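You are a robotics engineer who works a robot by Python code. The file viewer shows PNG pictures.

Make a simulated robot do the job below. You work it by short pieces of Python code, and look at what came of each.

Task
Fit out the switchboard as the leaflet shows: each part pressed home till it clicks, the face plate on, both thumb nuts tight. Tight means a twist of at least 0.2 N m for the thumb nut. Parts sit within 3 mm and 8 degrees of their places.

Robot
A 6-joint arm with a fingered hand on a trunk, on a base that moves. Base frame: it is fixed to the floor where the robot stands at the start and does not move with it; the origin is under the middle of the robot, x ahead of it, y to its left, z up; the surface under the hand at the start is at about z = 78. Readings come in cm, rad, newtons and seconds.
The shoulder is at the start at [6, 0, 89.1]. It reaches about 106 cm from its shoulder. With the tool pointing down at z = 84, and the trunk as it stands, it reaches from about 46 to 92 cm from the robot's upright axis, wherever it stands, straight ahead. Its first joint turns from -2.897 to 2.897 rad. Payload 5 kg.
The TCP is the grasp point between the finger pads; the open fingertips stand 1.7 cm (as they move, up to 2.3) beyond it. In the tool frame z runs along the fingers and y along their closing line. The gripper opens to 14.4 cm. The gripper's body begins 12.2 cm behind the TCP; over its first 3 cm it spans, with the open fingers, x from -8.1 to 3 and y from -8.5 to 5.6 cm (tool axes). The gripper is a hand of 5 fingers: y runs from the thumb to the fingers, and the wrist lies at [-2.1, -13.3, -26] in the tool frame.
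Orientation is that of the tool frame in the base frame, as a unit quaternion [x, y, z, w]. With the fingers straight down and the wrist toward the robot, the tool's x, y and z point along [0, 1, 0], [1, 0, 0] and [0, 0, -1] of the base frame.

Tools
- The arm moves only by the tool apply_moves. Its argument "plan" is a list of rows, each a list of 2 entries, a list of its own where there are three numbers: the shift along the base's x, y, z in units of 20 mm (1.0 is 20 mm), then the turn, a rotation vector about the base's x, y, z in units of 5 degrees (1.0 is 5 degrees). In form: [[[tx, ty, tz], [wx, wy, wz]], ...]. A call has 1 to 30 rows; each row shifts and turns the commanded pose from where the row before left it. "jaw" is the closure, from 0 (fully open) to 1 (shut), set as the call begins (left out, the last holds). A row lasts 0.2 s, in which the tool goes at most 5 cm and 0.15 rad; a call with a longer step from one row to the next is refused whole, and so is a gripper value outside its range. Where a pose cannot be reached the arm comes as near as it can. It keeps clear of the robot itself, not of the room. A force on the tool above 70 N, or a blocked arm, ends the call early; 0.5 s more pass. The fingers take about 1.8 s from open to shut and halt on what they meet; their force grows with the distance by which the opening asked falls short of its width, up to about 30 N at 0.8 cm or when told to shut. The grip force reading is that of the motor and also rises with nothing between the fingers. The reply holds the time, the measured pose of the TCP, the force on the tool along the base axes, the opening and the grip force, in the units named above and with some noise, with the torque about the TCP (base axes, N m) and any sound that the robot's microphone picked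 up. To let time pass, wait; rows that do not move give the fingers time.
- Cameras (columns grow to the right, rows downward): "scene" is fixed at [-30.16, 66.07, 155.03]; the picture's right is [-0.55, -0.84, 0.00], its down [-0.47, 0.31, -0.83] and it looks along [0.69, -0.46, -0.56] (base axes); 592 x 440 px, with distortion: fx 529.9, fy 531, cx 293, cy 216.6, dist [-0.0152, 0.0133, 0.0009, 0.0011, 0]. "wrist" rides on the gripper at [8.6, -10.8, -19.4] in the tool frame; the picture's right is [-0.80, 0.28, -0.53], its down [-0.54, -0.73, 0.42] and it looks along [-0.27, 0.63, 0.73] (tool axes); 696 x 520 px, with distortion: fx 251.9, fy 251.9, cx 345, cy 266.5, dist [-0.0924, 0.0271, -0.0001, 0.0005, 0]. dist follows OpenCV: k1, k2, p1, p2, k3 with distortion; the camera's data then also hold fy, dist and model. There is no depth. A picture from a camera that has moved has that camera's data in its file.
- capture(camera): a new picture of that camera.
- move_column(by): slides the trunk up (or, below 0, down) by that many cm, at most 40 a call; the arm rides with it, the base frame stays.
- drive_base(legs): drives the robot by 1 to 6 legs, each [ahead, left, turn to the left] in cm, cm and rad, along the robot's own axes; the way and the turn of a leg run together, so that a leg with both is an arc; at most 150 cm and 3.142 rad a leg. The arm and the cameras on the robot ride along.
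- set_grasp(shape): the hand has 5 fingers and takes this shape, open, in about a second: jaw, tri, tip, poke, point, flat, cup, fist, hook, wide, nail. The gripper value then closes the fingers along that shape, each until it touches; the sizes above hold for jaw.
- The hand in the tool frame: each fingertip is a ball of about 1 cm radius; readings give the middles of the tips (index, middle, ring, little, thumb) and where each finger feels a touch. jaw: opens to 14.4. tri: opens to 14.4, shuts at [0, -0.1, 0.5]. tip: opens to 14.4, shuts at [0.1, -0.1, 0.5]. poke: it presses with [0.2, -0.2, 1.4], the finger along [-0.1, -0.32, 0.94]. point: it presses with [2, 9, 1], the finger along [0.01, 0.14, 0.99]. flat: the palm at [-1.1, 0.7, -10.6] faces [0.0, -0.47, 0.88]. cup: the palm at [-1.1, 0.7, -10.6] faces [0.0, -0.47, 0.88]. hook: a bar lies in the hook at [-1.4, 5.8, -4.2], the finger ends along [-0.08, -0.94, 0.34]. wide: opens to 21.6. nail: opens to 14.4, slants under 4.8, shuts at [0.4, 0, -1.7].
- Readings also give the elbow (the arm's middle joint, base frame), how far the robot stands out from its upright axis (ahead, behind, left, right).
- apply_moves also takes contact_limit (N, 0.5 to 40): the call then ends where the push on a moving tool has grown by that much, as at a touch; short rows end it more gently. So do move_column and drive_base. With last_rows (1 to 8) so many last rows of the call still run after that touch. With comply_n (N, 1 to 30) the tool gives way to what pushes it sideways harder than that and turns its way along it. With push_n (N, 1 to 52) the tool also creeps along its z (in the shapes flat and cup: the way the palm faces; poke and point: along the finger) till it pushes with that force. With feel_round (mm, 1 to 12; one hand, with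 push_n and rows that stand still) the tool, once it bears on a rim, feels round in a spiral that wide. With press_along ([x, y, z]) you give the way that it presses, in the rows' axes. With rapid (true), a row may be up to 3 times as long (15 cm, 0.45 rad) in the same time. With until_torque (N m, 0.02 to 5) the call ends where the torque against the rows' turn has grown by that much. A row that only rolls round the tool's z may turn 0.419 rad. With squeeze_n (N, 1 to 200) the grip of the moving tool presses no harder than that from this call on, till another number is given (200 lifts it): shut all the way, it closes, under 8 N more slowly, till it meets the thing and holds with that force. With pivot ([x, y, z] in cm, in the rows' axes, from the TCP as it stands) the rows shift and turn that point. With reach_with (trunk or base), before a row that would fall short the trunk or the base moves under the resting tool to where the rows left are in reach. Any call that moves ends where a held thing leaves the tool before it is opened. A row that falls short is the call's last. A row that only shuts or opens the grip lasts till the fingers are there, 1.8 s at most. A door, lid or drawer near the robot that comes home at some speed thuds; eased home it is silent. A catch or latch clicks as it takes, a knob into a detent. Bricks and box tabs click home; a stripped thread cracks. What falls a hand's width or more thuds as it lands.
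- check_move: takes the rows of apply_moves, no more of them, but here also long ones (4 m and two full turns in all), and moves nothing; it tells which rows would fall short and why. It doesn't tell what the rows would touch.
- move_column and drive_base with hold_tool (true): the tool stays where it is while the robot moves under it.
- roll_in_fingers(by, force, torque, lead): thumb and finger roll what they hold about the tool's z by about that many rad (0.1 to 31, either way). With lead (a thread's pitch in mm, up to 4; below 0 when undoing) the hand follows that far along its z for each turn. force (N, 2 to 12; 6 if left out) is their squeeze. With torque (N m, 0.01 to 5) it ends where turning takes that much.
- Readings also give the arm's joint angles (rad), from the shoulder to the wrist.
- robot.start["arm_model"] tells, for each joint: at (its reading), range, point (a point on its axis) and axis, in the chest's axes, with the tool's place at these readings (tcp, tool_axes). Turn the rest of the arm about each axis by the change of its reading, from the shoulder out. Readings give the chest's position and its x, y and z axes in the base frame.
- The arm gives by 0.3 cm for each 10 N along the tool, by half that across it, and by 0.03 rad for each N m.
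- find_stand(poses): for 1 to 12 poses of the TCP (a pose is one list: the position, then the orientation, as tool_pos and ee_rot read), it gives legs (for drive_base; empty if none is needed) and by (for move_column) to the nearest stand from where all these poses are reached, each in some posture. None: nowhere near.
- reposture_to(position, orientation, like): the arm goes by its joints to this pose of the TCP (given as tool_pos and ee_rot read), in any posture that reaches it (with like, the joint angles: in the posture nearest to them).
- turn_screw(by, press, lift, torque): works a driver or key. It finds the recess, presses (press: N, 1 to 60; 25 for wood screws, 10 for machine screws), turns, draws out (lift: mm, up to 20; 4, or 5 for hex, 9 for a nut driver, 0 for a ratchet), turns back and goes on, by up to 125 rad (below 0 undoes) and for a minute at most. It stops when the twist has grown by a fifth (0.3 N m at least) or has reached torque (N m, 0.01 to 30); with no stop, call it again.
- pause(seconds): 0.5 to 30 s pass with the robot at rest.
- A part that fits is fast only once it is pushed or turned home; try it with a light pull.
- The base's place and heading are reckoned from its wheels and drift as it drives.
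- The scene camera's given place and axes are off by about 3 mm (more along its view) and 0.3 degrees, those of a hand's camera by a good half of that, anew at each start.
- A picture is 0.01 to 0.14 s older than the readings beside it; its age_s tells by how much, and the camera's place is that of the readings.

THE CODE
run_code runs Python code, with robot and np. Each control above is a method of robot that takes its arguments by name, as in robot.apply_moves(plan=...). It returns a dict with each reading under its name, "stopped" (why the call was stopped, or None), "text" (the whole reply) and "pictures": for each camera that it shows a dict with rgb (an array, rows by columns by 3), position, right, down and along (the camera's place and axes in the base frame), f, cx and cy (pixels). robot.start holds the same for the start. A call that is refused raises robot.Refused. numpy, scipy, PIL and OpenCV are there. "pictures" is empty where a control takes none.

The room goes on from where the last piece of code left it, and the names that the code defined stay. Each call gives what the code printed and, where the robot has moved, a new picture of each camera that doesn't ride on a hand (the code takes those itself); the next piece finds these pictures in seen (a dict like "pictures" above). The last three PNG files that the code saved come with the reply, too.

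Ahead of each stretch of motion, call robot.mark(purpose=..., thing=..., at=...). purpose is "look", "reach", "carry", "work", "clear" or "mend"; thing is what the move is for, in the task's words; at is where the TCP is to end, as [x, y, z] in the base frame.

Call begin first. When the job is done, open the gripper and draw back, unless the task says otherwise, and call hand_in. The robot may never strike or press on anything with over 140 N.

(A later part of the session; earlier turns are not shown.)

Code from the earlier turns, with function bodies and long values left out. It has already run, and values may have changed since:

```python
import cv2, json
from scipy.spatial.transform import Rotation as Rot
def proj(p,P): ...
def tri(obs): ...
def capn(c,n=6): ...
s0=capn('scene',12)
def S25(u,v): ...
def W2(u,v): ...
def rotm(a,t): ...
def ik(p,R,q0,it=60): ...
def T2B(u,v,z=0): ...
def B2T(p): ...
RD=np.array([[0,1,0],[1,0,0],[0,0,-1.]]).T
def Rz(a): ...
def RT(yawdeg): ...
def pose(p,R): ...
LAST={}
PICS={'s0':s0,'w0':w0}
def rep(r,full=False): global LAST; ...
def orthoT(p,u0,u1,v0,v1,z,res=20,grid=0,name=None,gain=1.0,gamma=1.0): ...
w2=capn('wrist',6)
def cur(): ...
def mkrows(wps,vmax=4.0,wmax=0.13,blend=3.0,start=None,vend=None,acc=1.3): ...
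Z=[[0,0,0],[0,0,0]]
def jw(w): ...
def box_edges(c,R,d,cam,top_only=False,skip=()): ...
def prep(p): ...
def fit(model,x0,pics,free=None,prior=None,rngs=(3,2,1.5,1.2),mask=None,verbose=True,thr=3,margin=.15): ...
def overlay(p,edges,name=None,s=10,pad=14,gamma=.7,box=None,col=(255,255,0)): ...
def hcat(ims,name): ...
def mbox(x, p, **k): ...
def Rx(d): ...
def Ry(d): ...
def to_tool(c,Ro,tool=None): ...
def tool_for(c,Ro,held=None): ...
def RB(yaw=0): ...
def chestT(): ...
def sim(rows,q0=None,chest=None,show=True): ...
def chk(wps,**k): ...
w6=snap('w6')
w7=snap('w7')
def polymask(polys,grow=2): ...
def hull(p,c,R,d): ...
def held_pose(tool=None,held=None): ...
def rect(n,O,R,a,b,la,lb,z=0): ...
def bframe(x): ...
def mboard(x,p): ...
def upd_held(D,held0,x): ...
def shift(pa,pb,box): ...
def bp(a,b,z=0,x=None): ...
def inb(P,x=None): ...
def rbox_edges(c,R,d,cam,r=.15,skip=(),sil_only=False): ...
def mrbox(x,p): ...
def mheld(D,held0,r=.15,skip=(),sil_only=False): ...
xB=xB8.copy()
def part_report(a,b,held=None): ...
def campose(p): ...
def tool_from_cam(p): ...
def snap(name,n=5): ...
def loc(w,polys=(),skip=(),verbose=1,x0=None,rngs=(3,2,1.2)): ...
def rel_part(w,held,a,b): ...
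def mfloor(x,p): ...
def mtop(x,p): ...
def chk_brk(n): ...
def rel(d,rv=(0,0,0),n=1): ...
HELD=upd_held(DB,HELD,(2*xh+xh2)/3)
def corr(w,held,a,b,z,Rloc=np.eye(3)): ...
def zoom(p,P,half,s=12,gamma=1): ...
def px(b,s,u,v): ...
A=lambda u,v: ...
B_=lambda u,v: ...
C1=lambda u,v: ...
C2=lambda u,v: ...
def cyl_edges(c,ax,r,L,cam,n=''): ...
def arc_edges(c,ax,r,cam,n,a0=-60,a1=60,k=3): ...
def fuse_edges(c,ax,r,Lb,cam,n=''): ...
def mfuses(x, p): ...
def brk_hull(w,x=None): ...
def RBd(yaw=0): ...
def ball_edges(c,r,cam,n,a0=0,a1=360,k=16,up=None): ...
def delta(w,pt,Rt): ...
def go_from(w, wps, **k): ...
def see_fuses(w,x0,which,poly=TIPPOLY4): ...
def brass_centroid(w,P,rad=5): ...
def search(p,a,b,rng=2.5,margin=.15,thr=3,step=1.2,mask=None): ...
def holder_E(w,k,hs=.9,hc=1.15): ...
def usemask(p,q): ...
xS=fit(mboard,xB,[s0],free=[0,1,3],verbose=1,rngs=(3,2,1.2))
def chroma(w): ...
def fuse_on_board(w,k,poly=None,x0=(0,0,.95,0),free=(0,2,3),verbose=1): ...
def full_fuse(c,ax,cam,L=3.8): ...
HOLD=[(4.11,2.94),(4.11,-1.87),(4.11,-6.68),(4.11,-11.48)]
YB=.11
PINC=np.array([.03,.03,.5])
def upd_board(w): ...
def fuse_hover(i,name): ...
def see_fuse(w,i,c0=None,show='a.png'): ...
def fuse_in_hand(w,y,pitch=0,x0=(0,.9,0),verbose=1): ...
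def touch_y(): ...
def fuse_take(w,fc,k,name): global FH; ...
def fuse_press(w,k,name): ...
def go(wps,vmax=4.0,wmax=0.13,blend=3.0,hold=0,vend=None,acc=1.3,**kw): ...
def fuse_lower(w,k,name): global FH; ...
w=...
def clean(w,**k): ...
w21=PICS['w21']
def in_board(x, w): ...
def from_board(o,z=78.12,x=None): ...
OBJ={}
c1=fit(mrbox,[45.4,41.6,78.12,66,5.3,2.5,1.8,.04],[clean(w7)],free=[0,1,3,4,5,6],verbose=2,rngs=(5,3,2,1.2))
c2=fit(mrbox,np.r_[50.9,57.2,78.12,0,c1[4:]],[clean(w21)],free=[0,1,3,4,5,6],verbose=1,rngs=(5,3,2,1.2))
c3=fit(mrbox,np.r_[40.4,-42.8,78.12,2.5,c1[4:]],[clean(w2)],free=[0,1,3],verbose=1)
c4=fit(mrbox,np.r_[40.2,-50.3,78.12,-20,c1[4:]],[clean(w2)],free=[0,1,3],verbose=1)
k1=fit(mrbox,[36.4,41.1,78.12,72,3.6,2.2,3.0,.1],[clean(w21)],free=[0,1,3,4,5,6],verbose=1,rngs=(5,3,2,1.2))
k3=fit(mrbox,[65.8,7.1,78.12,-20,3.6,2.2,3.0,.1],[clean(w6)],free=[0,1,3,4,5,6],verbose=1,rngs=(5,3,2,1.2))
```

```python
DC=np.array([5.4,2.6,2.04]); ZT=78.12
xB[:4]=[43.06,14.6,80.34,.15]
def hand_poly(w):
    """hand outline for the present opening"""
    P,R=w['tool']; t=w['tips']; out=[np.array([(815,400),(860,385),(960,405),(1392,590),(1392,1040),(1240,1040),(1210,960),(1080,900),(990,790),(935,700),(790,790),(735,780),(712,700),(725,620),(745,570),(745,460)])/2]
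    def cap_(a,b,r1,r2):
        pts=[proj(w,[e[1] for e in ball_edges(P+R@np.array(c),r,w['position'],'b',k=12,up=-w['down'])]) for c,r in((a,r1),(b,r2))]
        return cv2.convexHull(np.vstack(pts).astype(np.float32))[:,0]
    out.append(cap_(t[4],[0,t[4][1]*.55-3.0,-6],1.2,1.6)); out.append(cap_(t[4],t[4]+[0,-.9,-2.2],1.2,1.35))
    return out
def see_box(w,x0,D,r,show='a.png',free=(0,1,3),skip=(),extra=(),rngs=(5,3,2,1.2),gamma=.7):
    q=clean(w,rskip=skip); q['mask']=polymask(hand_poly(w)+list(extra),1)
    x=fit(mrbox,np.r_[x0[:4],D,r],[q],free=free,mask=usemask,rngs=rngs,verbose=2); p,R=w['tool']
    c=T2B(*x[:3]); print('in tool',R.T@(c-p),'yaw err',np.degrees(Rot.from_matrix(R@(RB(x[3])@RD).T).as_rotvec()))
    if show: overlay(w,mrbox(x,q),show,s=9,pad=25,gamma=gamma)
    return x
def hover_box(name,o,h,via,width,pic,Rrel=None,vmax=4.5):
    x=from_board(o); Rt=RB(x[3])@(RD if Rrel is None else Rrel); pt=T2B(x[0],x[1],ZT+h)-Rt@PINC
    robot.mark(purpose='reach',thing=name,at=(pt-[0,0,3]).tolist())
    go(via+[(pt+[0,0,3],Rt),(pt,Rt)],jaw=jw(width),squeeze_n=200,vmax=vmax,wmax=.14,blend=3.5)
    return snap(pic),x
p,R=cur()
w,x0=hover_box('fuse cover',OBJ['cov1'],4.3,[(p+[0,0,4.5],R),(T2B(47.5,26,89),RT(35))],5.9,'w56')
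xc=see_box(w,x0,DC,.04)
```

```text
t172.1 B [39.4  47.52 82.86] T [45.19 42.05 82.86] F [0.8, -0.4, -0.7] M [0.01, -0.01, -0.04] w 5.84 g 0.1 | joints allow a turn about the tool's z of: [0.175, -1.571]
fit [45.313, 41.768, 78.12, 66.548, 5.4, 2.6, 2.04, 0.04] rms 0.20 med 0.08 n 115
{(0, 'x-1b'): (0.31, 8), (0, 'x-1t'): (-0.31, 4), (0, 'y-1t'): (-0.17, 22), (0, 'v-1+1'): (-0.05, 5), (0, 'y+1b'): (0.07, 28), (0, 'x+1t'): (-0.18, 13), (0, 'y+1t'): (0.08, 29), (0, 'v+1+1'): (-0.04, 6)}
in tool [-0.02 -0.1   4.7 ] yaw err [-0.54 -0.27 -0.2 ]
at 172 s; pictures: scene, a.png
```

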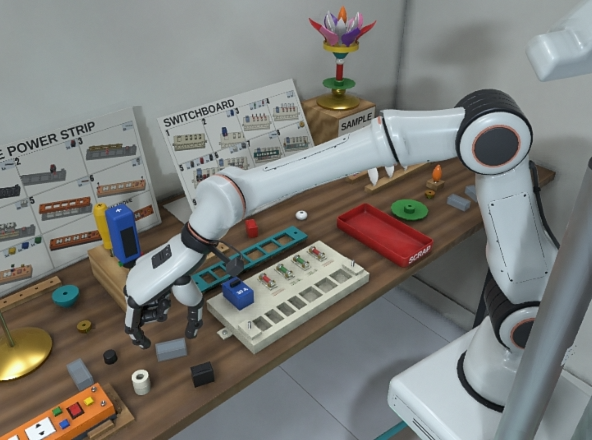

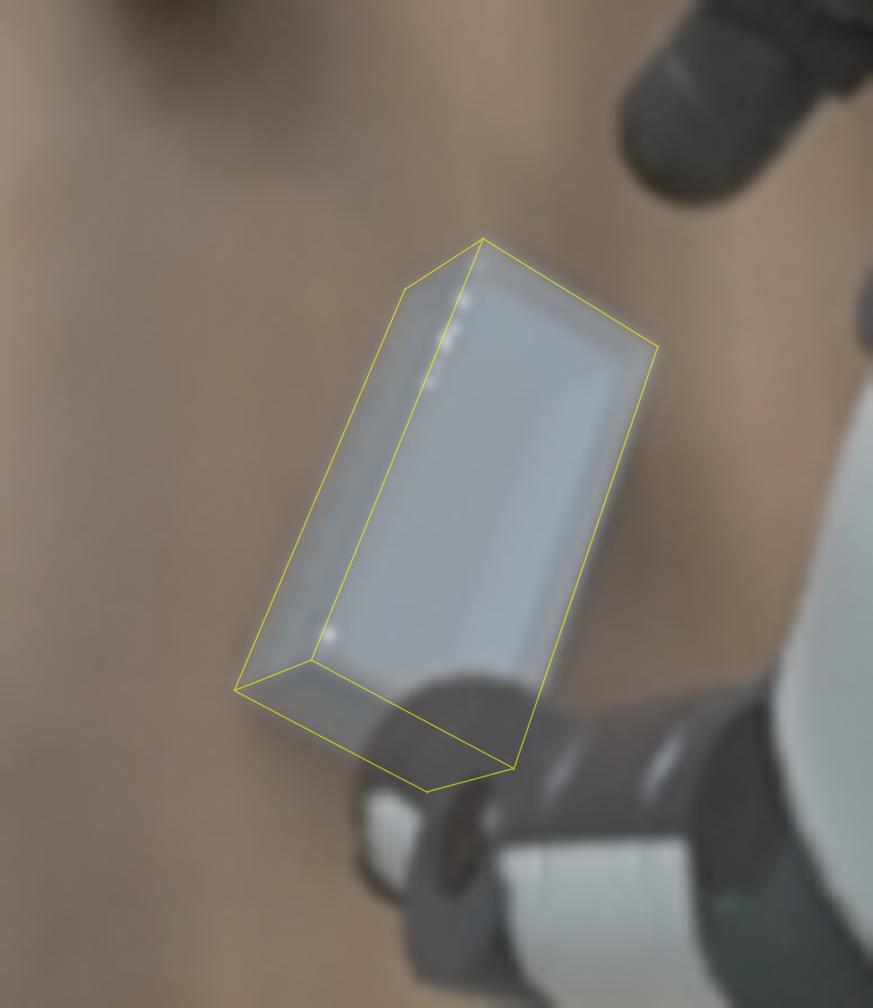

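```python
def take_box(w,x,D,r,h,sq,pic,Rrel=None,skip=(),gamma=.7):
    global HELD
    Rt=RB(x[3])@(RD if Rrel is None else Rrel); d,rv=delta(w,T2B(x[0],x[1],x[2]+h)-Rt@PINC,Rt)
    n=max(2,int(abs(d[2])/.9))
    rep(robot.apply_moves(plan=rel(d*[1,1,.3],rv,1)+rel(d*[0,0,.7],n=n),contact_limit=3))
    rep(robot.apply_moves(plan=[Z],jaw=1.0,squeeze_n=sq))
    w=snap(pic); x=see_box(w,x,D,r,skip=skip,gamma=gamma)
    HELD=to_tool(T2B(*x[:3]),RB(x[3]),w['tool']); print('HELD',HELD[0],'touch y',touch_y()+YB)
    return w,x
w,xc=take_box(w,xc,DC,.04,1.58,12,'w57')
```

```text
t174.3 B [39.59 47.24 80.2 ] T [45.34 41.75 80.2 ] F [-0.4, -0.6, -0.4] M [-0.08, 0.0, 0.03] w 5.84 g 0.0 | joints allow a turn about the tool's z of: [0.175, -1.571]
t175.2 B [39.58 47.24 80.17] T [45.33 41.75 80.17] F [-0.9, 0.2, 0.9] M [0.0, 0.02, -0.03] w 5.13 g 11.8 | mean force: [-0.03, -0.23, -0.04] ; touch: [[0.0, 2.61, 0.49], -, -, -, [-0.03, -2.69, 0.43]] ; joints allow a turn about the tool's z of: [0.175, -1.571]
fit [45.278, 41.789, 78.12, 66.676, 5.4, 2.6, 2.04, 0.04] rms 0.22 med 0.16 n 112
{(0, 'x-1b'): (0.68, 2), (0, 'x-1t'): (-0.08, 1), (0, 'y-1t'): (-0.31, 24), (0, 'v-1+1'): (-0.28, 5), (0, 'y+1b'): (0.07, 29), (0, 'x+1t'): (-0.19, 14), (0, 'y+1t'): (0.08, 30), (0, 'v+1+1'): (-0.05, 7)}
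in tool [0.04 0.03 1.98] yaw err [ 0.49 -0.26  0.1 ]
HELD [0.04 0.03 1.98] touch y 0.06999999999999997
at 175 s; pictures: scene, a.png
```

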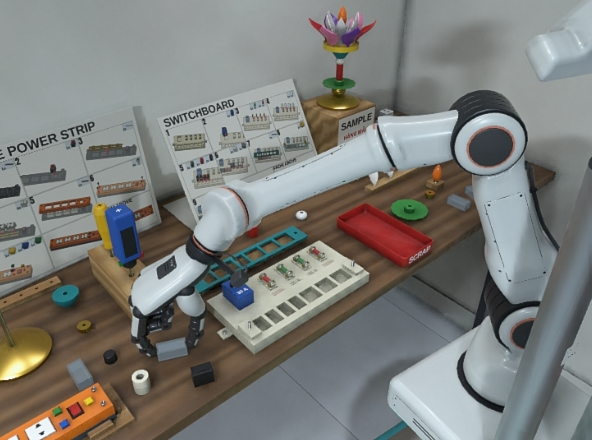

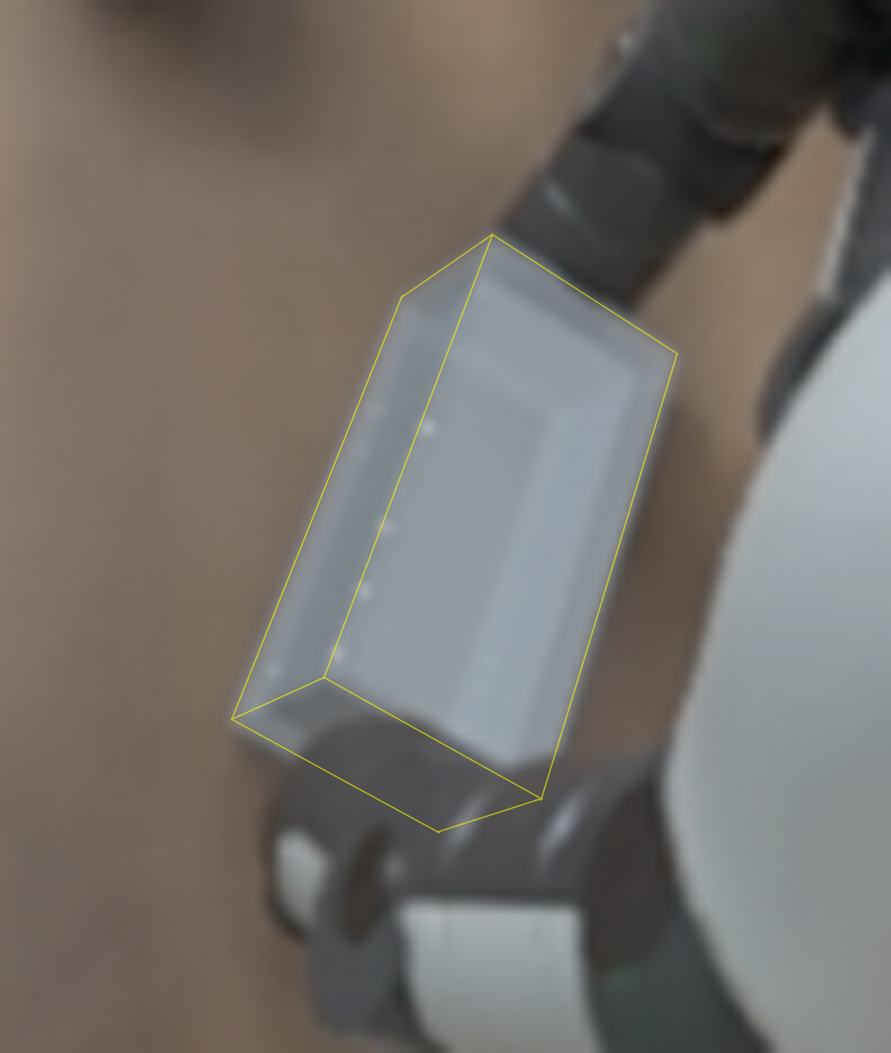

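```python
def placed_hulls(w,x=None):
    O,R=bframe(xB if x is None else x); H=[brk_hull(w,x)]
    for (a,b,D) in PLACED: H.append(hull(w,O+R@[a,b,0],R,D))
    return H
PLACED=[]
def see_held(w,D,r,a,b,free=(0,1,5),skip=('x-1t','v-1-1'),show='a.png',prior=None,target=None,gamma=.9):
    global HELD
    c,Ro=held_pose(w['tool']); loc(w,placed_hulls(w)+[hull(w,c,Ro,D)]); upd_board(w)
    q=clean(w); q['mask']=polymask(hand_poly(w),1); f=mheld(D,HELD,r,skip=skip)
    xh=fit(f,np.zeros(6),[q],free=free,verbose=2,mask=usemask,rngs=(2.5,1.5,1.2),prior=prior); HELD=upd_held(D,HELD,xh)
    out=rel_part(w,HELD,a,b); print('touch y',round(touch_y()+YB,2),'cam y',(HELD[0]+HELD[1]@[0,0,HELD[0][2]-.5])[1].round(2))
    E=f(xh,w)
    if target is not None: E=E+rect('t',*bframe(w['xB']),a,b,*target)
    if show: overlay(w,E,show,s=10,pad=16,gamma=gamma)
    return out
def carry(name,a,b,z,via,pic,Rloc=np.eye(3),up=3.0,zend=0):
    pt,Rt=tool_for(bp(a,b,z),bframe(xB)[1]@Rloc)
    robot.mark(purpose='carry',thing=name,at=(pt-[0,0,z-zend]).tolist())
    go([(v[0],Rt if v[1] is None else v[1]) for v in via]+[(pt+[0,0,up],Rt),(pt,Rt)],vmax=4.5,wmax=.14,blend=3.5)
    return snap(pic)
p,R=cur()
w=carry('fuse cover',*HOLD[0],1.9,[(p+[0,0,8],R),(T2B(47,24,89.5),RT(12))],'w58')
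see_held(w,DC,.04,*HOLD[0],target=(4.75,2.0,.4));
```

```text
t178.4 B [44.34 23.52 84.18] T [47.   17.61 84.18] F [0.0, -0.1, 0.3] M [-0.07, -0.04, -0.02] w 5.13 g 11.3 | touch: [[0.16, 2.64, 0.54], -, -, -, [-0.05, -2.71, 0.41]] ; joints allow a turn about the tool's z of: [3.316, -0.175]
board seen [42.951, 14.585, 80.263, 0.194]
fit [0.003, -0.003, 0.0, 0.0, 0.0, 1.314] rms 0.37 med 0.19 n 109
{(0, 'x-1b'): (0.25, 2), (0, 'y-1t'): (-0.3, 25), (0, 'v-1+1'): (-0.05, 5), (0, 'y+1b'): (0.07, 26), (0, 'x+1t'): (-0.13, 14), (0, 'y+1t'): (-0.05, 30), (0, 'v+1+1'): (-0.04, 7)}
part-target [-0.14  0.05  1.8 ] rot [ 0.05 -0.06  1.35]
touch y 0.08 cam y 0.05
at 178 s; pictures: scene, a.png
```

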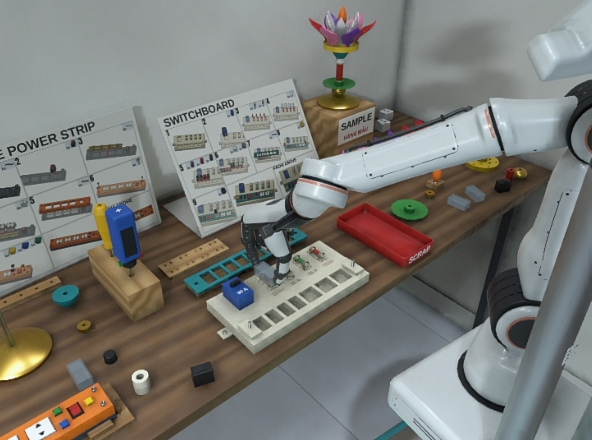

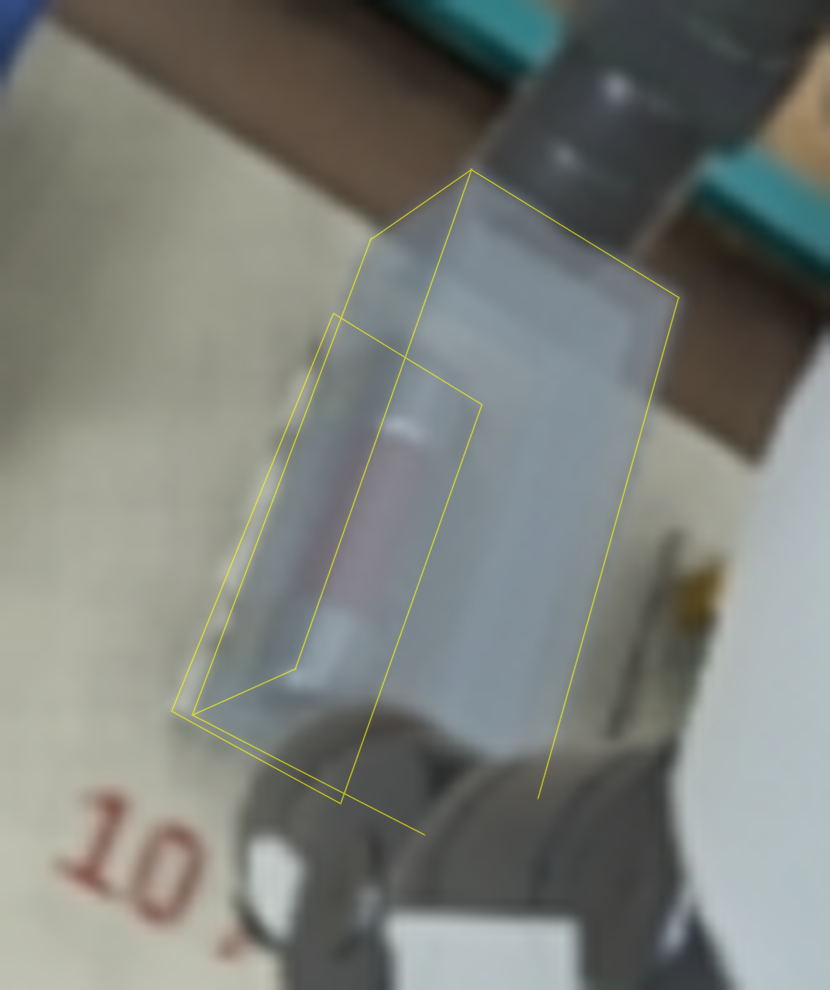

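```python
def lower(w,a,b,z1,z2,lim=5,step=.25,Rloc=np.eye(3)):
    d,rv=corr(w,HELD,a,b,z1,Rloc); print('corr',d,rv)
    return rep(robot.apply_moves(plan=rel(d,rv,2)+rel([0,0,z2-z1],n=int(np.ceil((z1-z2)/step))),contact_limit=lim))
lower(w,*HOLD[0],1.5,-.35)
w=snap('w59',4); see_held(w,DC,.04,*HOLD[0],target=(5.4,2.6,0));
```

```text
corr [ 0.15 -0.03 -0.3 ] [-0.06  0.05 -1.35]
t181.1 B [44.55 23.4  82.6 ] T [47.19 17.47 82.6 ] F [-1.3, 1.0, 0.1] M [0.0, 0.03, 0.05] w 4.99 g 12.0 | touch: [[-0.04, 2.7, 0.52], -, -, -, [-0.01, -2.71, 0.46]] ; joints allow a turn about the tool's z of: [3.316, -0.175] ; stopped in row 10: the force on the tool changed by as much as was asked; the commanded pose now lies on the row's line, as far along as the tool got
board seen [43.072, 14.557, 80.31, 0.102]
fit [-0.03, 0.071, 0.0, 0.0, 0.0, 0.018] rms 0.25 med 0.17 n 112
{(0, 'x-1b'): (0.69, 1), (0, 'y-1t'): (-0.04, 25), (0, 'v-1+1'): (-0.34, 6), (0, 'y+1b'): (0.2, 29), (0, 'x+1t'): (-0.18, 14), (0, 'y+1t'): (-0.17, 31), (0, 'v+1+1'): (-0.05, 6)}
part-target [-0.04  0.07  0.18] rot [-0.22  0.38  0.14]
touch y 0.11 cam y 0.02
at 181 s; pictures: scene, a.png
```

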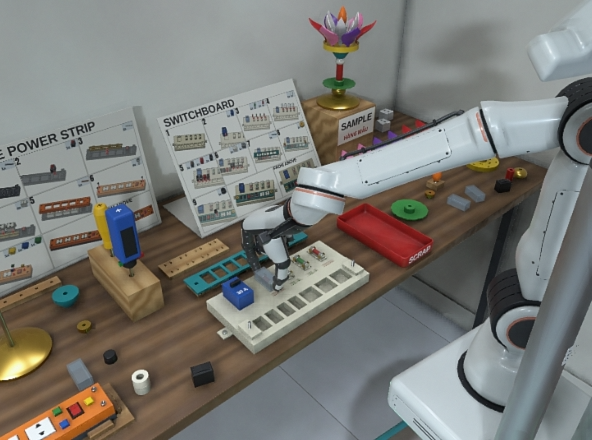

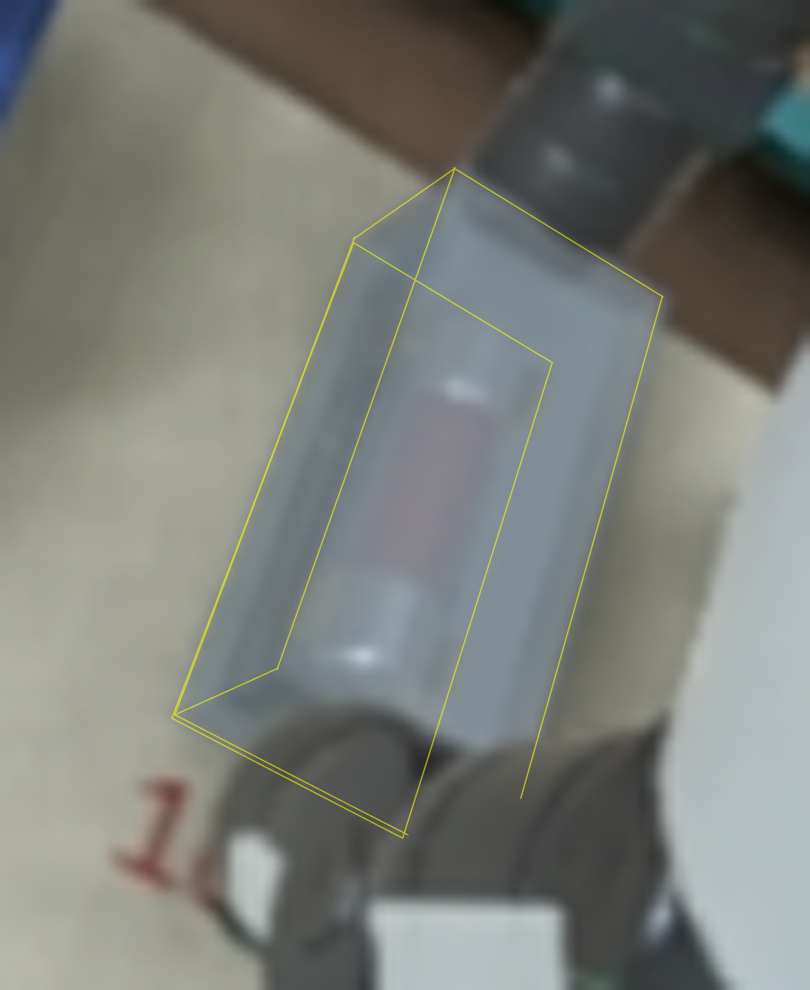

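```python
def press(name,f=10,n=5,shift_=None):
    robot.mark(purpose='work',thing=name,at=(cur()[0]-[0,0,.2]).tolist())
    rows=([] if shift_ is None else rel(shift_))+[Z]*n
    return rep(robot.apply_moves(plan=rows,push_n=f,press_along=[0,0,-1]))
press('fuse cover')
w=snap('w60',4); see_held(w,DC,.04,*HOLD[0],target=(5.4,2.6,0));
```

```text
t182.4 B [44.57 23.51 82.44] T [47.23 17.57 82.44] F [0.0, 0.6, 9.4] M [0.02, 0.12, 0.07] w 5.17 g 12.2 | mean force: [-1.98, 0.79, 8.9] ; touch: [[0.0, 2.69, 0.42], -, -, -, [0.0, -2.72, 0.43]] ; joints allow a turn about the tool's z of: [3.316, -0.175]
board seen [42.94, 14.502, 80.259, 0.15]
fit [0.07, -0.114, 0.0, 0.0, 0.0, -0.535] rms 0.24 med 0.08 n 111
{(0, 'x-1b'): (0.84, 1), (0, 'y-1t'): (-0.04, 24), (0, 'v-1+1'): (-0.55, 6), (0, 'y+1b'): (0.08, 29), (0, 'x+1t'): (-0.23, 14), (0, 'y+1t'): (-0.04, 30), (0, 'v+1+1'): (-0.05, 7)}
part-target [0.06 0.03 0.05] rot [ 0.06  0.37 -0.6 ]
touch y 0.09 cam y 0.09
at 182 s; pictures: scene, a.png
```

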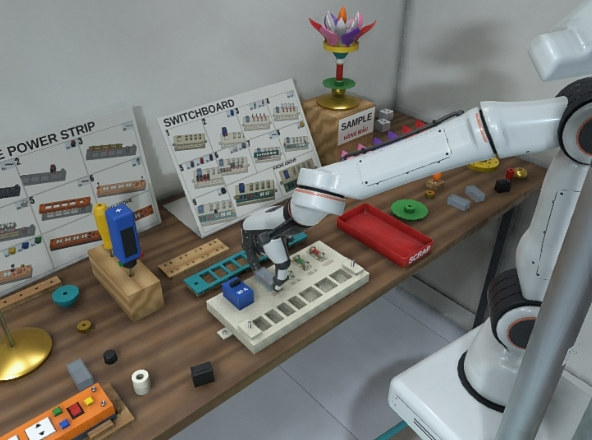

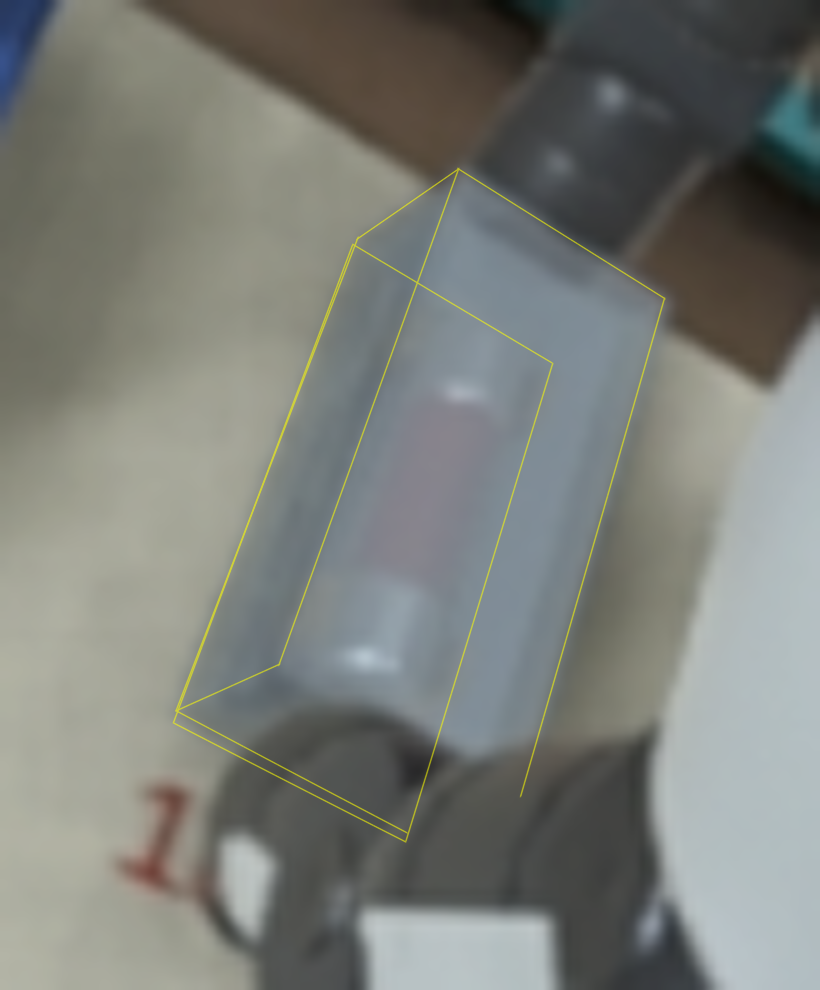

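```python
r=rep(robot.apply_moves(plan=rel(T2B(-.08,0,0))+[Z]*5,push_n=20,press_along=[0,0,-1],jaw=1.0,squeeze_n=24))
w=snap('w61',4); see_held(w,DC,.04,*HOLD[0],target=(5.4,2.6,0)); print('tool',inb(w['tool'][0],w['xB'])-[*HOLD[0],0])
s=capn('scene',8); s['xB']=xS; O,Rb=bframe(xS)
hcat([overlay(s,box_edges(O+Rb@[*HOLD[0],z],Rb,DC,s['position']),None,s=18,box=(250,266,288,302),gamma=1) for z in (0,.35)]+[overlay(s,[],None,s=18,box=(250,266,288,302),gamma=1)],'b.png')
```

```text
t183.7 B [44.51 23.41 82.36] T [47.15 17.48 82.36] F [-1.7, -1.5, 19.5] M [-0.03, 0.12, 0.01] w 5.05 g 23.5 | mean force: [-3.02, -1.41, 19.55] ; touch: [[-0.03, 2.75, 0.42], -, -, -, [-0.03, -2.72, 0.39]] ; joints allow a turn about the tool's z of: [3.316, -0.175]
board seen [43.175, 14.632, 80.405, 0.165]
fit [0.096, -0.041, 0.0, 0.0, 0.0, 0.43] rms 0.25 med 0.18 n 111
{(0, 'x-1b'): (0.95, 1), (0, 'y-1t'): (-0.18, 24), (0, 'v-1+1'): (-0.54, 6), (0, 'y+1b'): (0.08, 29), (0, 'x+1t'): (-0.18, 14), (0, 'y+1t'): (0.07, 30), (0, 'v+1+1'): (-0.05, 7)}
part-target [ 0.12 -0.01 -0.01] rot [ 0.22 -0.05 -0.25]
touch y 0.12 cam y 0.19
tool [-0.07  0.04  1.97]
at 184 s; pictures: scene, a.png
```

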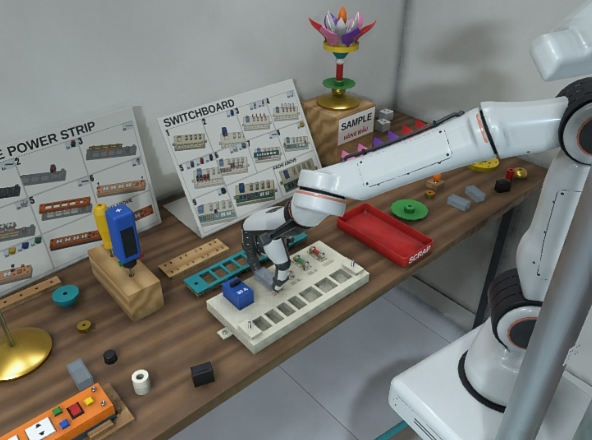

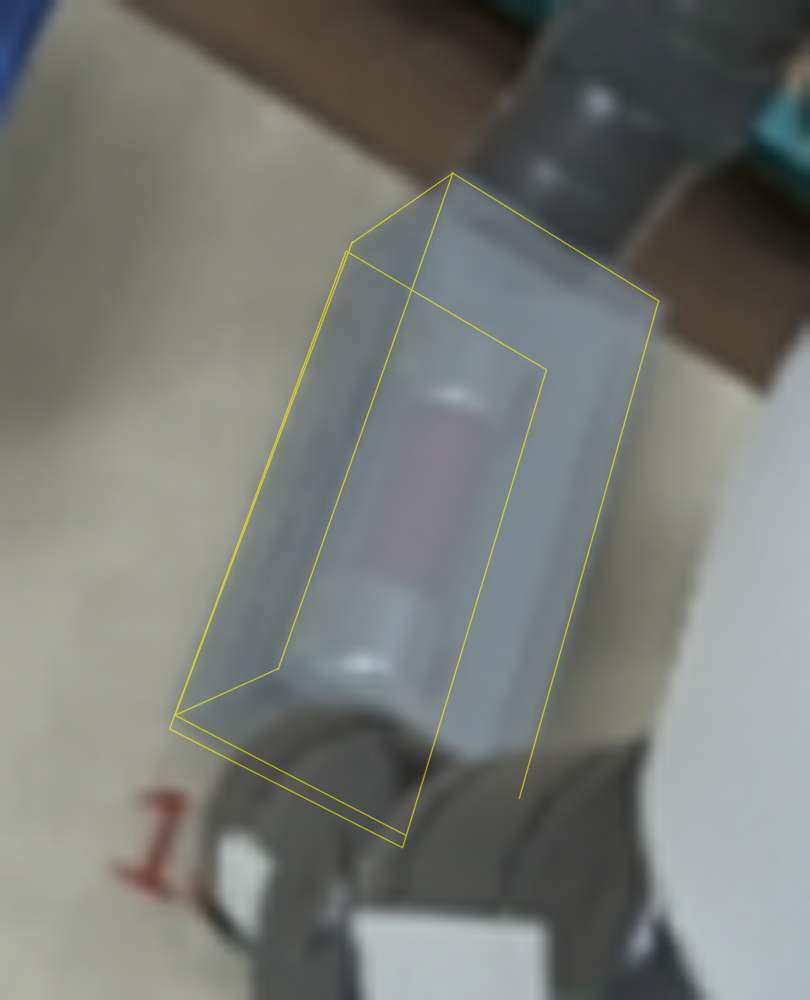

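View /workdir/runs/start0/b.png

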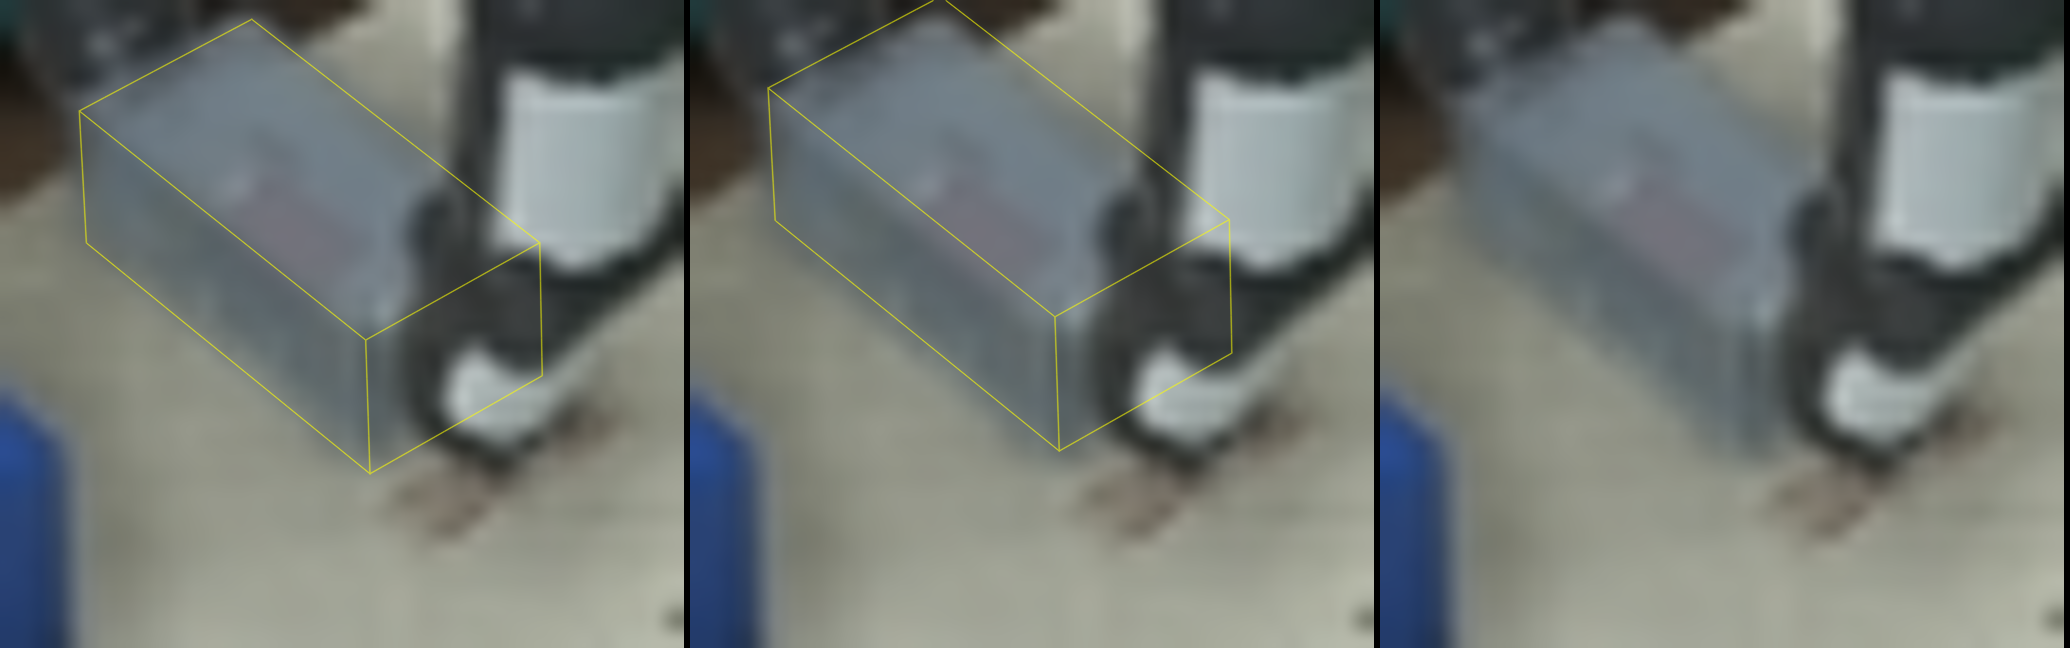

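```python
def pulltest(f=2.0,k=21.):
    z0=cur()[0][2]; fz=LAST['wrist_force'][2]
    r=rep(robot.apply_moves(plan=rel([0,0,max(fz-2,0)/24],n=2)+[Z]*3)); fz=r['mean force'][2]
    dz=float(np.clip((fz+f)/k,.05,.5))
    r=rep(robot.apply_moves(plan=rel([0,0,dz],n=1)+[Z]*3)); print('pull',r['mean force'],'dz',dz,'rose',round(cur()[0][2]-z0,2)); return r
pulltest();
```

```text
t184.8 B [44.41 23.44 82.49] T [47.06 17.52 82.49] F [0.7, 1.4, 6.3] M [0.0, 0.0, 0.08] w 4.99 g 24.3 | mean force: [0.28, 1.34, 6.28] ; touch: [[0.03, 2.72, 0.53], -, -, -, [0.03, -2.71, 0.36]] ; joints allow a turn about the tool's z of: [3.316, -0.175]
t185.7 B [44.5  23.42 82.58] T [47.15 17.49 82.58] F [-0.2, 0.0, 0.6] M [0.02, 0.0, 0.0] w 4.99 g 23.8 | mean force: [0.26, 0.57, -0.4] ; touch: [[0.1, 2.71, 0.45], -, -, -, [0.01, -2.72, 0.37]] ; joints allow a turn about the tool's z of: [3.316, -0.175]
pull [0.26, 0.57, -0.4] dz 0.39428571428571435 rose 0.22
at 186 s; pictures: scene
```

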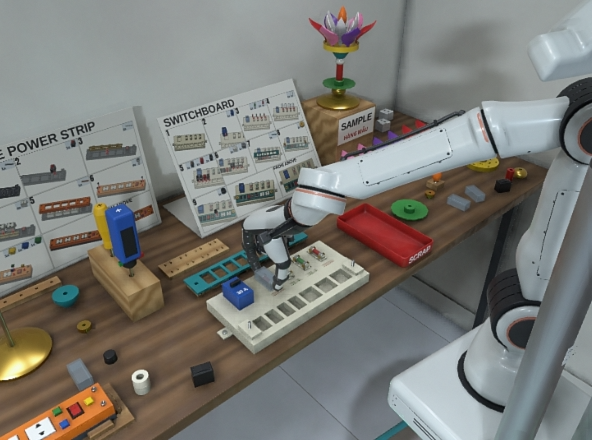

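```python
r=rep(robot.apply_moves(plan=rel([0,0,.13])+[Z]*4))
w=snap('w62',3); see_held(w,DC,.04,*HOLD[0],target=(5.4,2.6,0)); print('tool',inb(w['tool'][0],w['xB'])-[*HOLD[0],0])
```

```text
t186.8 B [44.47 23.47 82.7 ] T [47.12 17.55 82.7 ] F [0.6, 0.4, -0.3] M [-0.02, -0.02, 0.01] w 4.99 g 24.2 | mean force: [0.34, 0.6, -0.22] ; touch: [[0.15, 2.65, 0.54], -, -, -, [0.03, -2.67, 0.37]] ; joints allow a turn about the tool's z of: [3.316, -0.175]
board seen [43.09, 14.525, 80.39, 0.141]
fit [-0.054, 0.11, 0.0, 0.0, 0.0, 0.21] rms 0.26 med 0.18 n 111
{(0, 'x-1b'): (0.46, 1), (0, 'y-1t'): (-0.06, 24), (0, 'v-1+1'): (-0.38, 6), (0, 'y+1b'): (0.19, 29), (0, 'x+1t'): (-0.18, 14), (0, 'y+1t'): (-0.18, 30), (0, 'v+1+1'): (-0.05, 7)}
part-target [-0.02  0.01  0.32] rot [-0.08  0.21 -0.09]
touch y 0.1 cam y 0.13
tool [-0.15 -0.04  2.31]
at 187 s; pictures: scene, a.png
```

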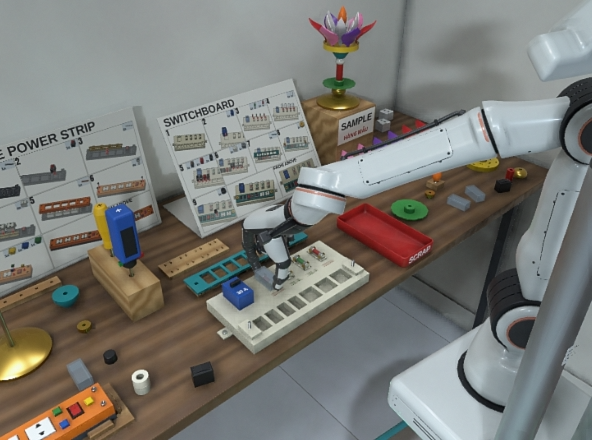

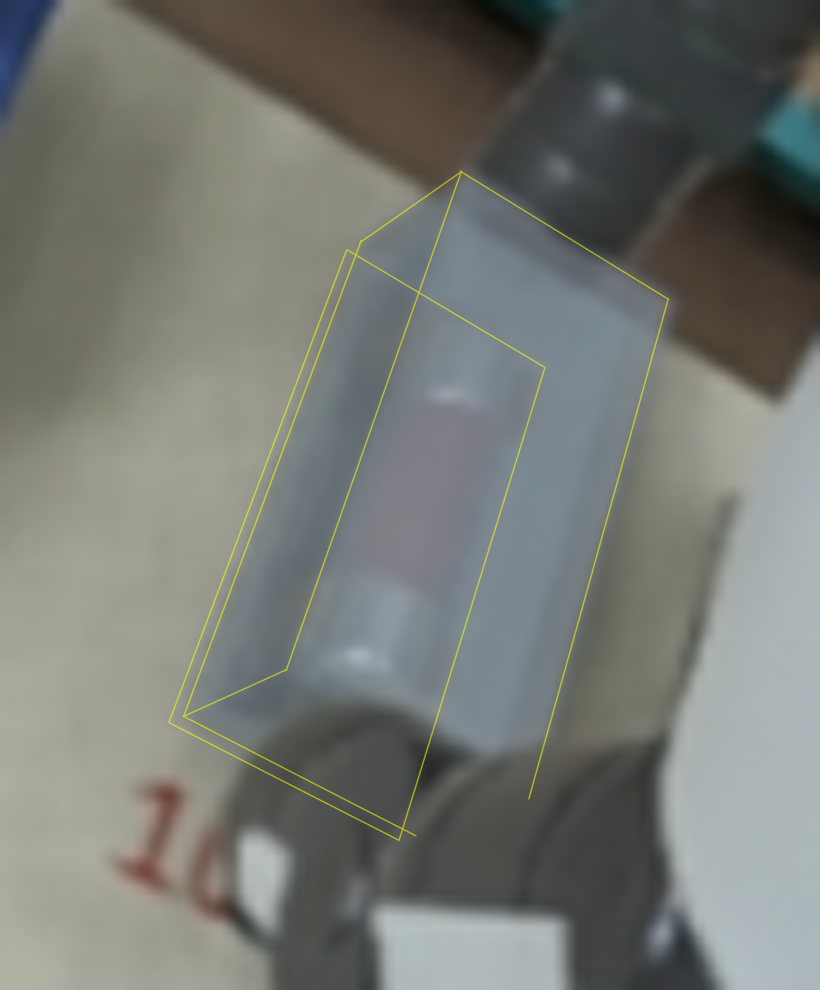

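```python
robot.mark(purpose='mend',thing='fuse cover',at=(cur()[0]-[0,0,.3]).tolist())
r=rep(robot.apply_moves(plan=rel([0,0,1.0],n=2),jaw=1.0,squeeze_n=16))
w=snap('w63',4); see_held(w,DC,.04,*HOLD[0],target=(5.4,2.6,0),show=None)
d,rv=corr(w,HELD,HOLD[0][0]-.03,HOLD[0][1],1.3); print(d,rv)
r=rep(robot.apply_moves(plan=rel(d*[1,1,0],rv)+[Z]*7,push_n=10,press_along=[0,0,-1]))
w=snap('w64',4); see_held(w,DC,.04,*HOLD[0],target=(5.4,2.6,0)); print('tool',inb(w['tool'][0],w['xB'])-[*HOLD[0],0])
```

```text
t187.7 B [44.42 23.4  83.63] T [47.06 17.48 83.63] F [0.6, -0.2, 0.1] M [-0.01, -0.04, 0.0] w 4.96 g 16.6 | touch: [[0.08, 2.73, 0.52], -, -, -, [0.05, -2.72, 0.42]] ; joints allow a turn about the tool's z of: [3.316, -0.349]
board seen [43.079, 14.588, 80.325, 0.175]
fit [-0.018, -0.042, 0.0, 0.0, 0.0, -1.387] rms 0.38 med 0.18 n 108
{(0, 'x-1b'): (0.01, 2), (0, 'y-1t'): (0.07, 23), (0, 'v-1+1'): (0.08, 5), (0, 'y+1b'): (-0.07, 27), (0, 'x+1t'): (-0.17, 14), (0, 'y+1t'): (0.06, 30), (0, 'v+1+1'): (-0.07, 7)}
part-target [-0.06 -0.04  1.3 ] rot [-0.04  0.2  -1.47]
touch y 0.11 cam y 0.11
[ 0.02  0.03 -0.  ] [ 0.07 -0.2   1.47]
t189.4 B [44.41 23.38 82.33] T [47.05 17.47 82.33] F [-2.0, -0.9, 10.5] M [0.0, 0.03, 0.02] w 4.93 g 16.6 | mean force: [-0.86, -0.12, 5.92] ; touch: [[0.1, 2.75, 0.55], -, -, -, [0.04, -2.62, 0.43]] ; joints allow a turn about the tool's z of: [3.316, -0.175] ; heard: snap
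board seen [43.014, 14.545, 80.343, 0.167]
fit [-0.004, 0.017, 0.0, 0.0, 0.0, 0.931] rms 0.25 med 0.18 n 110
{(0, 'x-1b'): (0.69, 1), (0, 'y-1t'): (-0.06, 24), (0, 'v-1+1'): (-0.5, 6), (0, 'y+1b'): (0.19, 29), (0, 'x+1t'): (-0.19, 14), (0, 'y+1t'): (-0.05, 30), (0, 'v+1+1'): (-0.05, 6)}
part-target [0.05 0.03 0.03] rot [0.11 0.09 0.97]
touch y 0.17 cam y 0.11
tool [-0.06 -0.01  2.01]
at 189 s; pictures: scene, a.png
```

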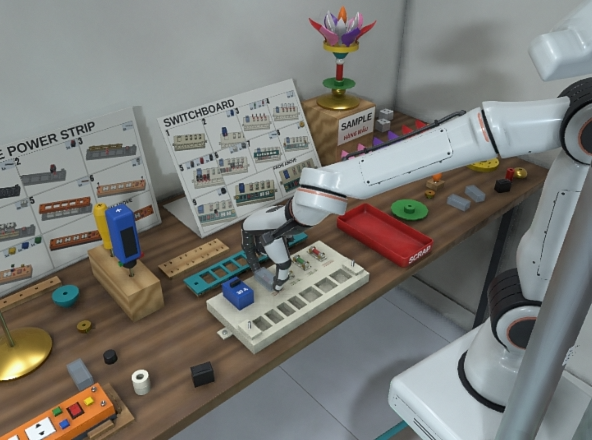

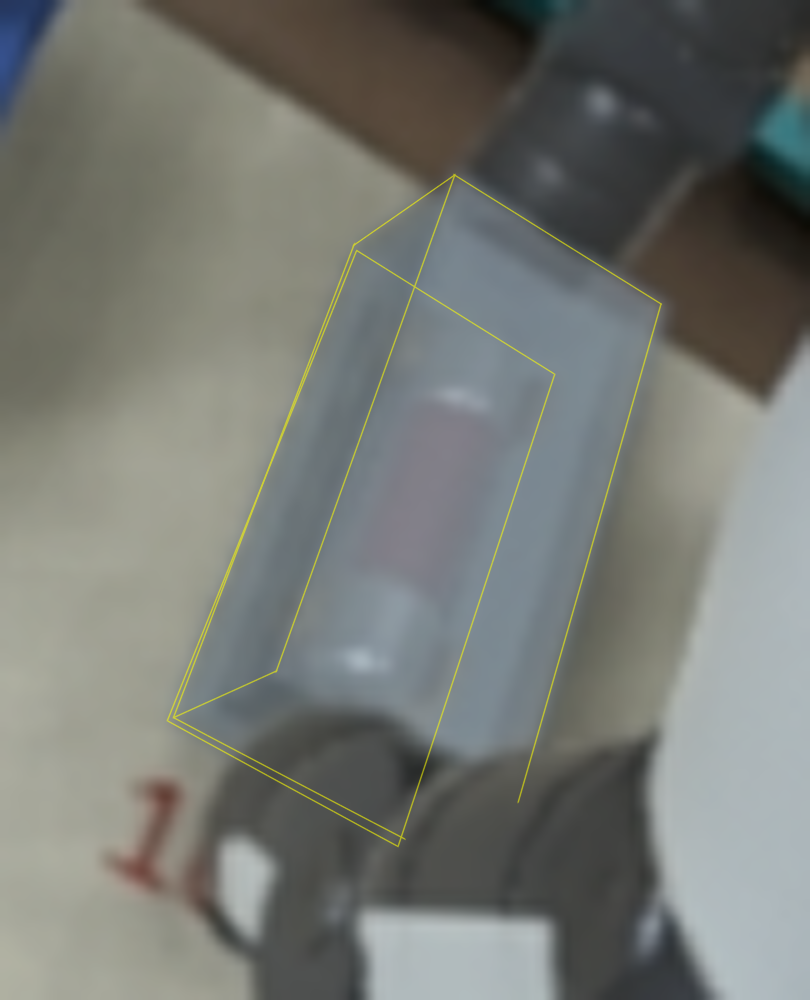

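```python
w22=PICS['w22']
for n,obs in [('strip top far-right',[(w21,W2(134,286)),(s0,S25(246,957))]),('strip screw',[(w21,W2(98,284)),(s0,S25(235,973))]),('strip screw',[(w21,W2(98,284)),(w22,W2(558,128))]),('bobbin',[(w21,W2(166,416)),(w22,W2(482,155))]),('rod foot',[(w21,W2(388,202)),(s0,S25(30,863))]),('knob',[(w21,W2(331,365)),(w22,W2(600,261))])]:
    X,e=tri(obs); print(n,B2T(X),e)
hcat([cv2.resize(w21['rgb'][50:240,0:190],None,fx=5,fy=5,interpolation=cv2.INTER_CUBIC),cv2.resize(w22['rgb'][10:160,210:380],None,fx=5,fy=5,interpolation=cv2.INTER_CUBIC)],'a.png')
```

```text
strip top far-right [44.09 56.44 82.89] [[-1.5, 2.5], [-1.5, -1.2]]
strip screw [43.23 57.39 82.56] [[0.0, -0.0], [0.0, 0.0]]
strip screw [43.1  57.06 82.74] [[-0.3, 1.2], [0.8, -0.2]]
bobbin [41.69 49.75 81.26] [[-0.3, 1.4], [1.1, -0.3]]
rod foot [64.43 64.58 80.54] [[0.2, -0.2], [0.1, 0.2]]
knob [51.47 51.29 79.49] [[-0.4, 1.3], [1.2, -0.4]]
at 189 s; pictures: a.png
```

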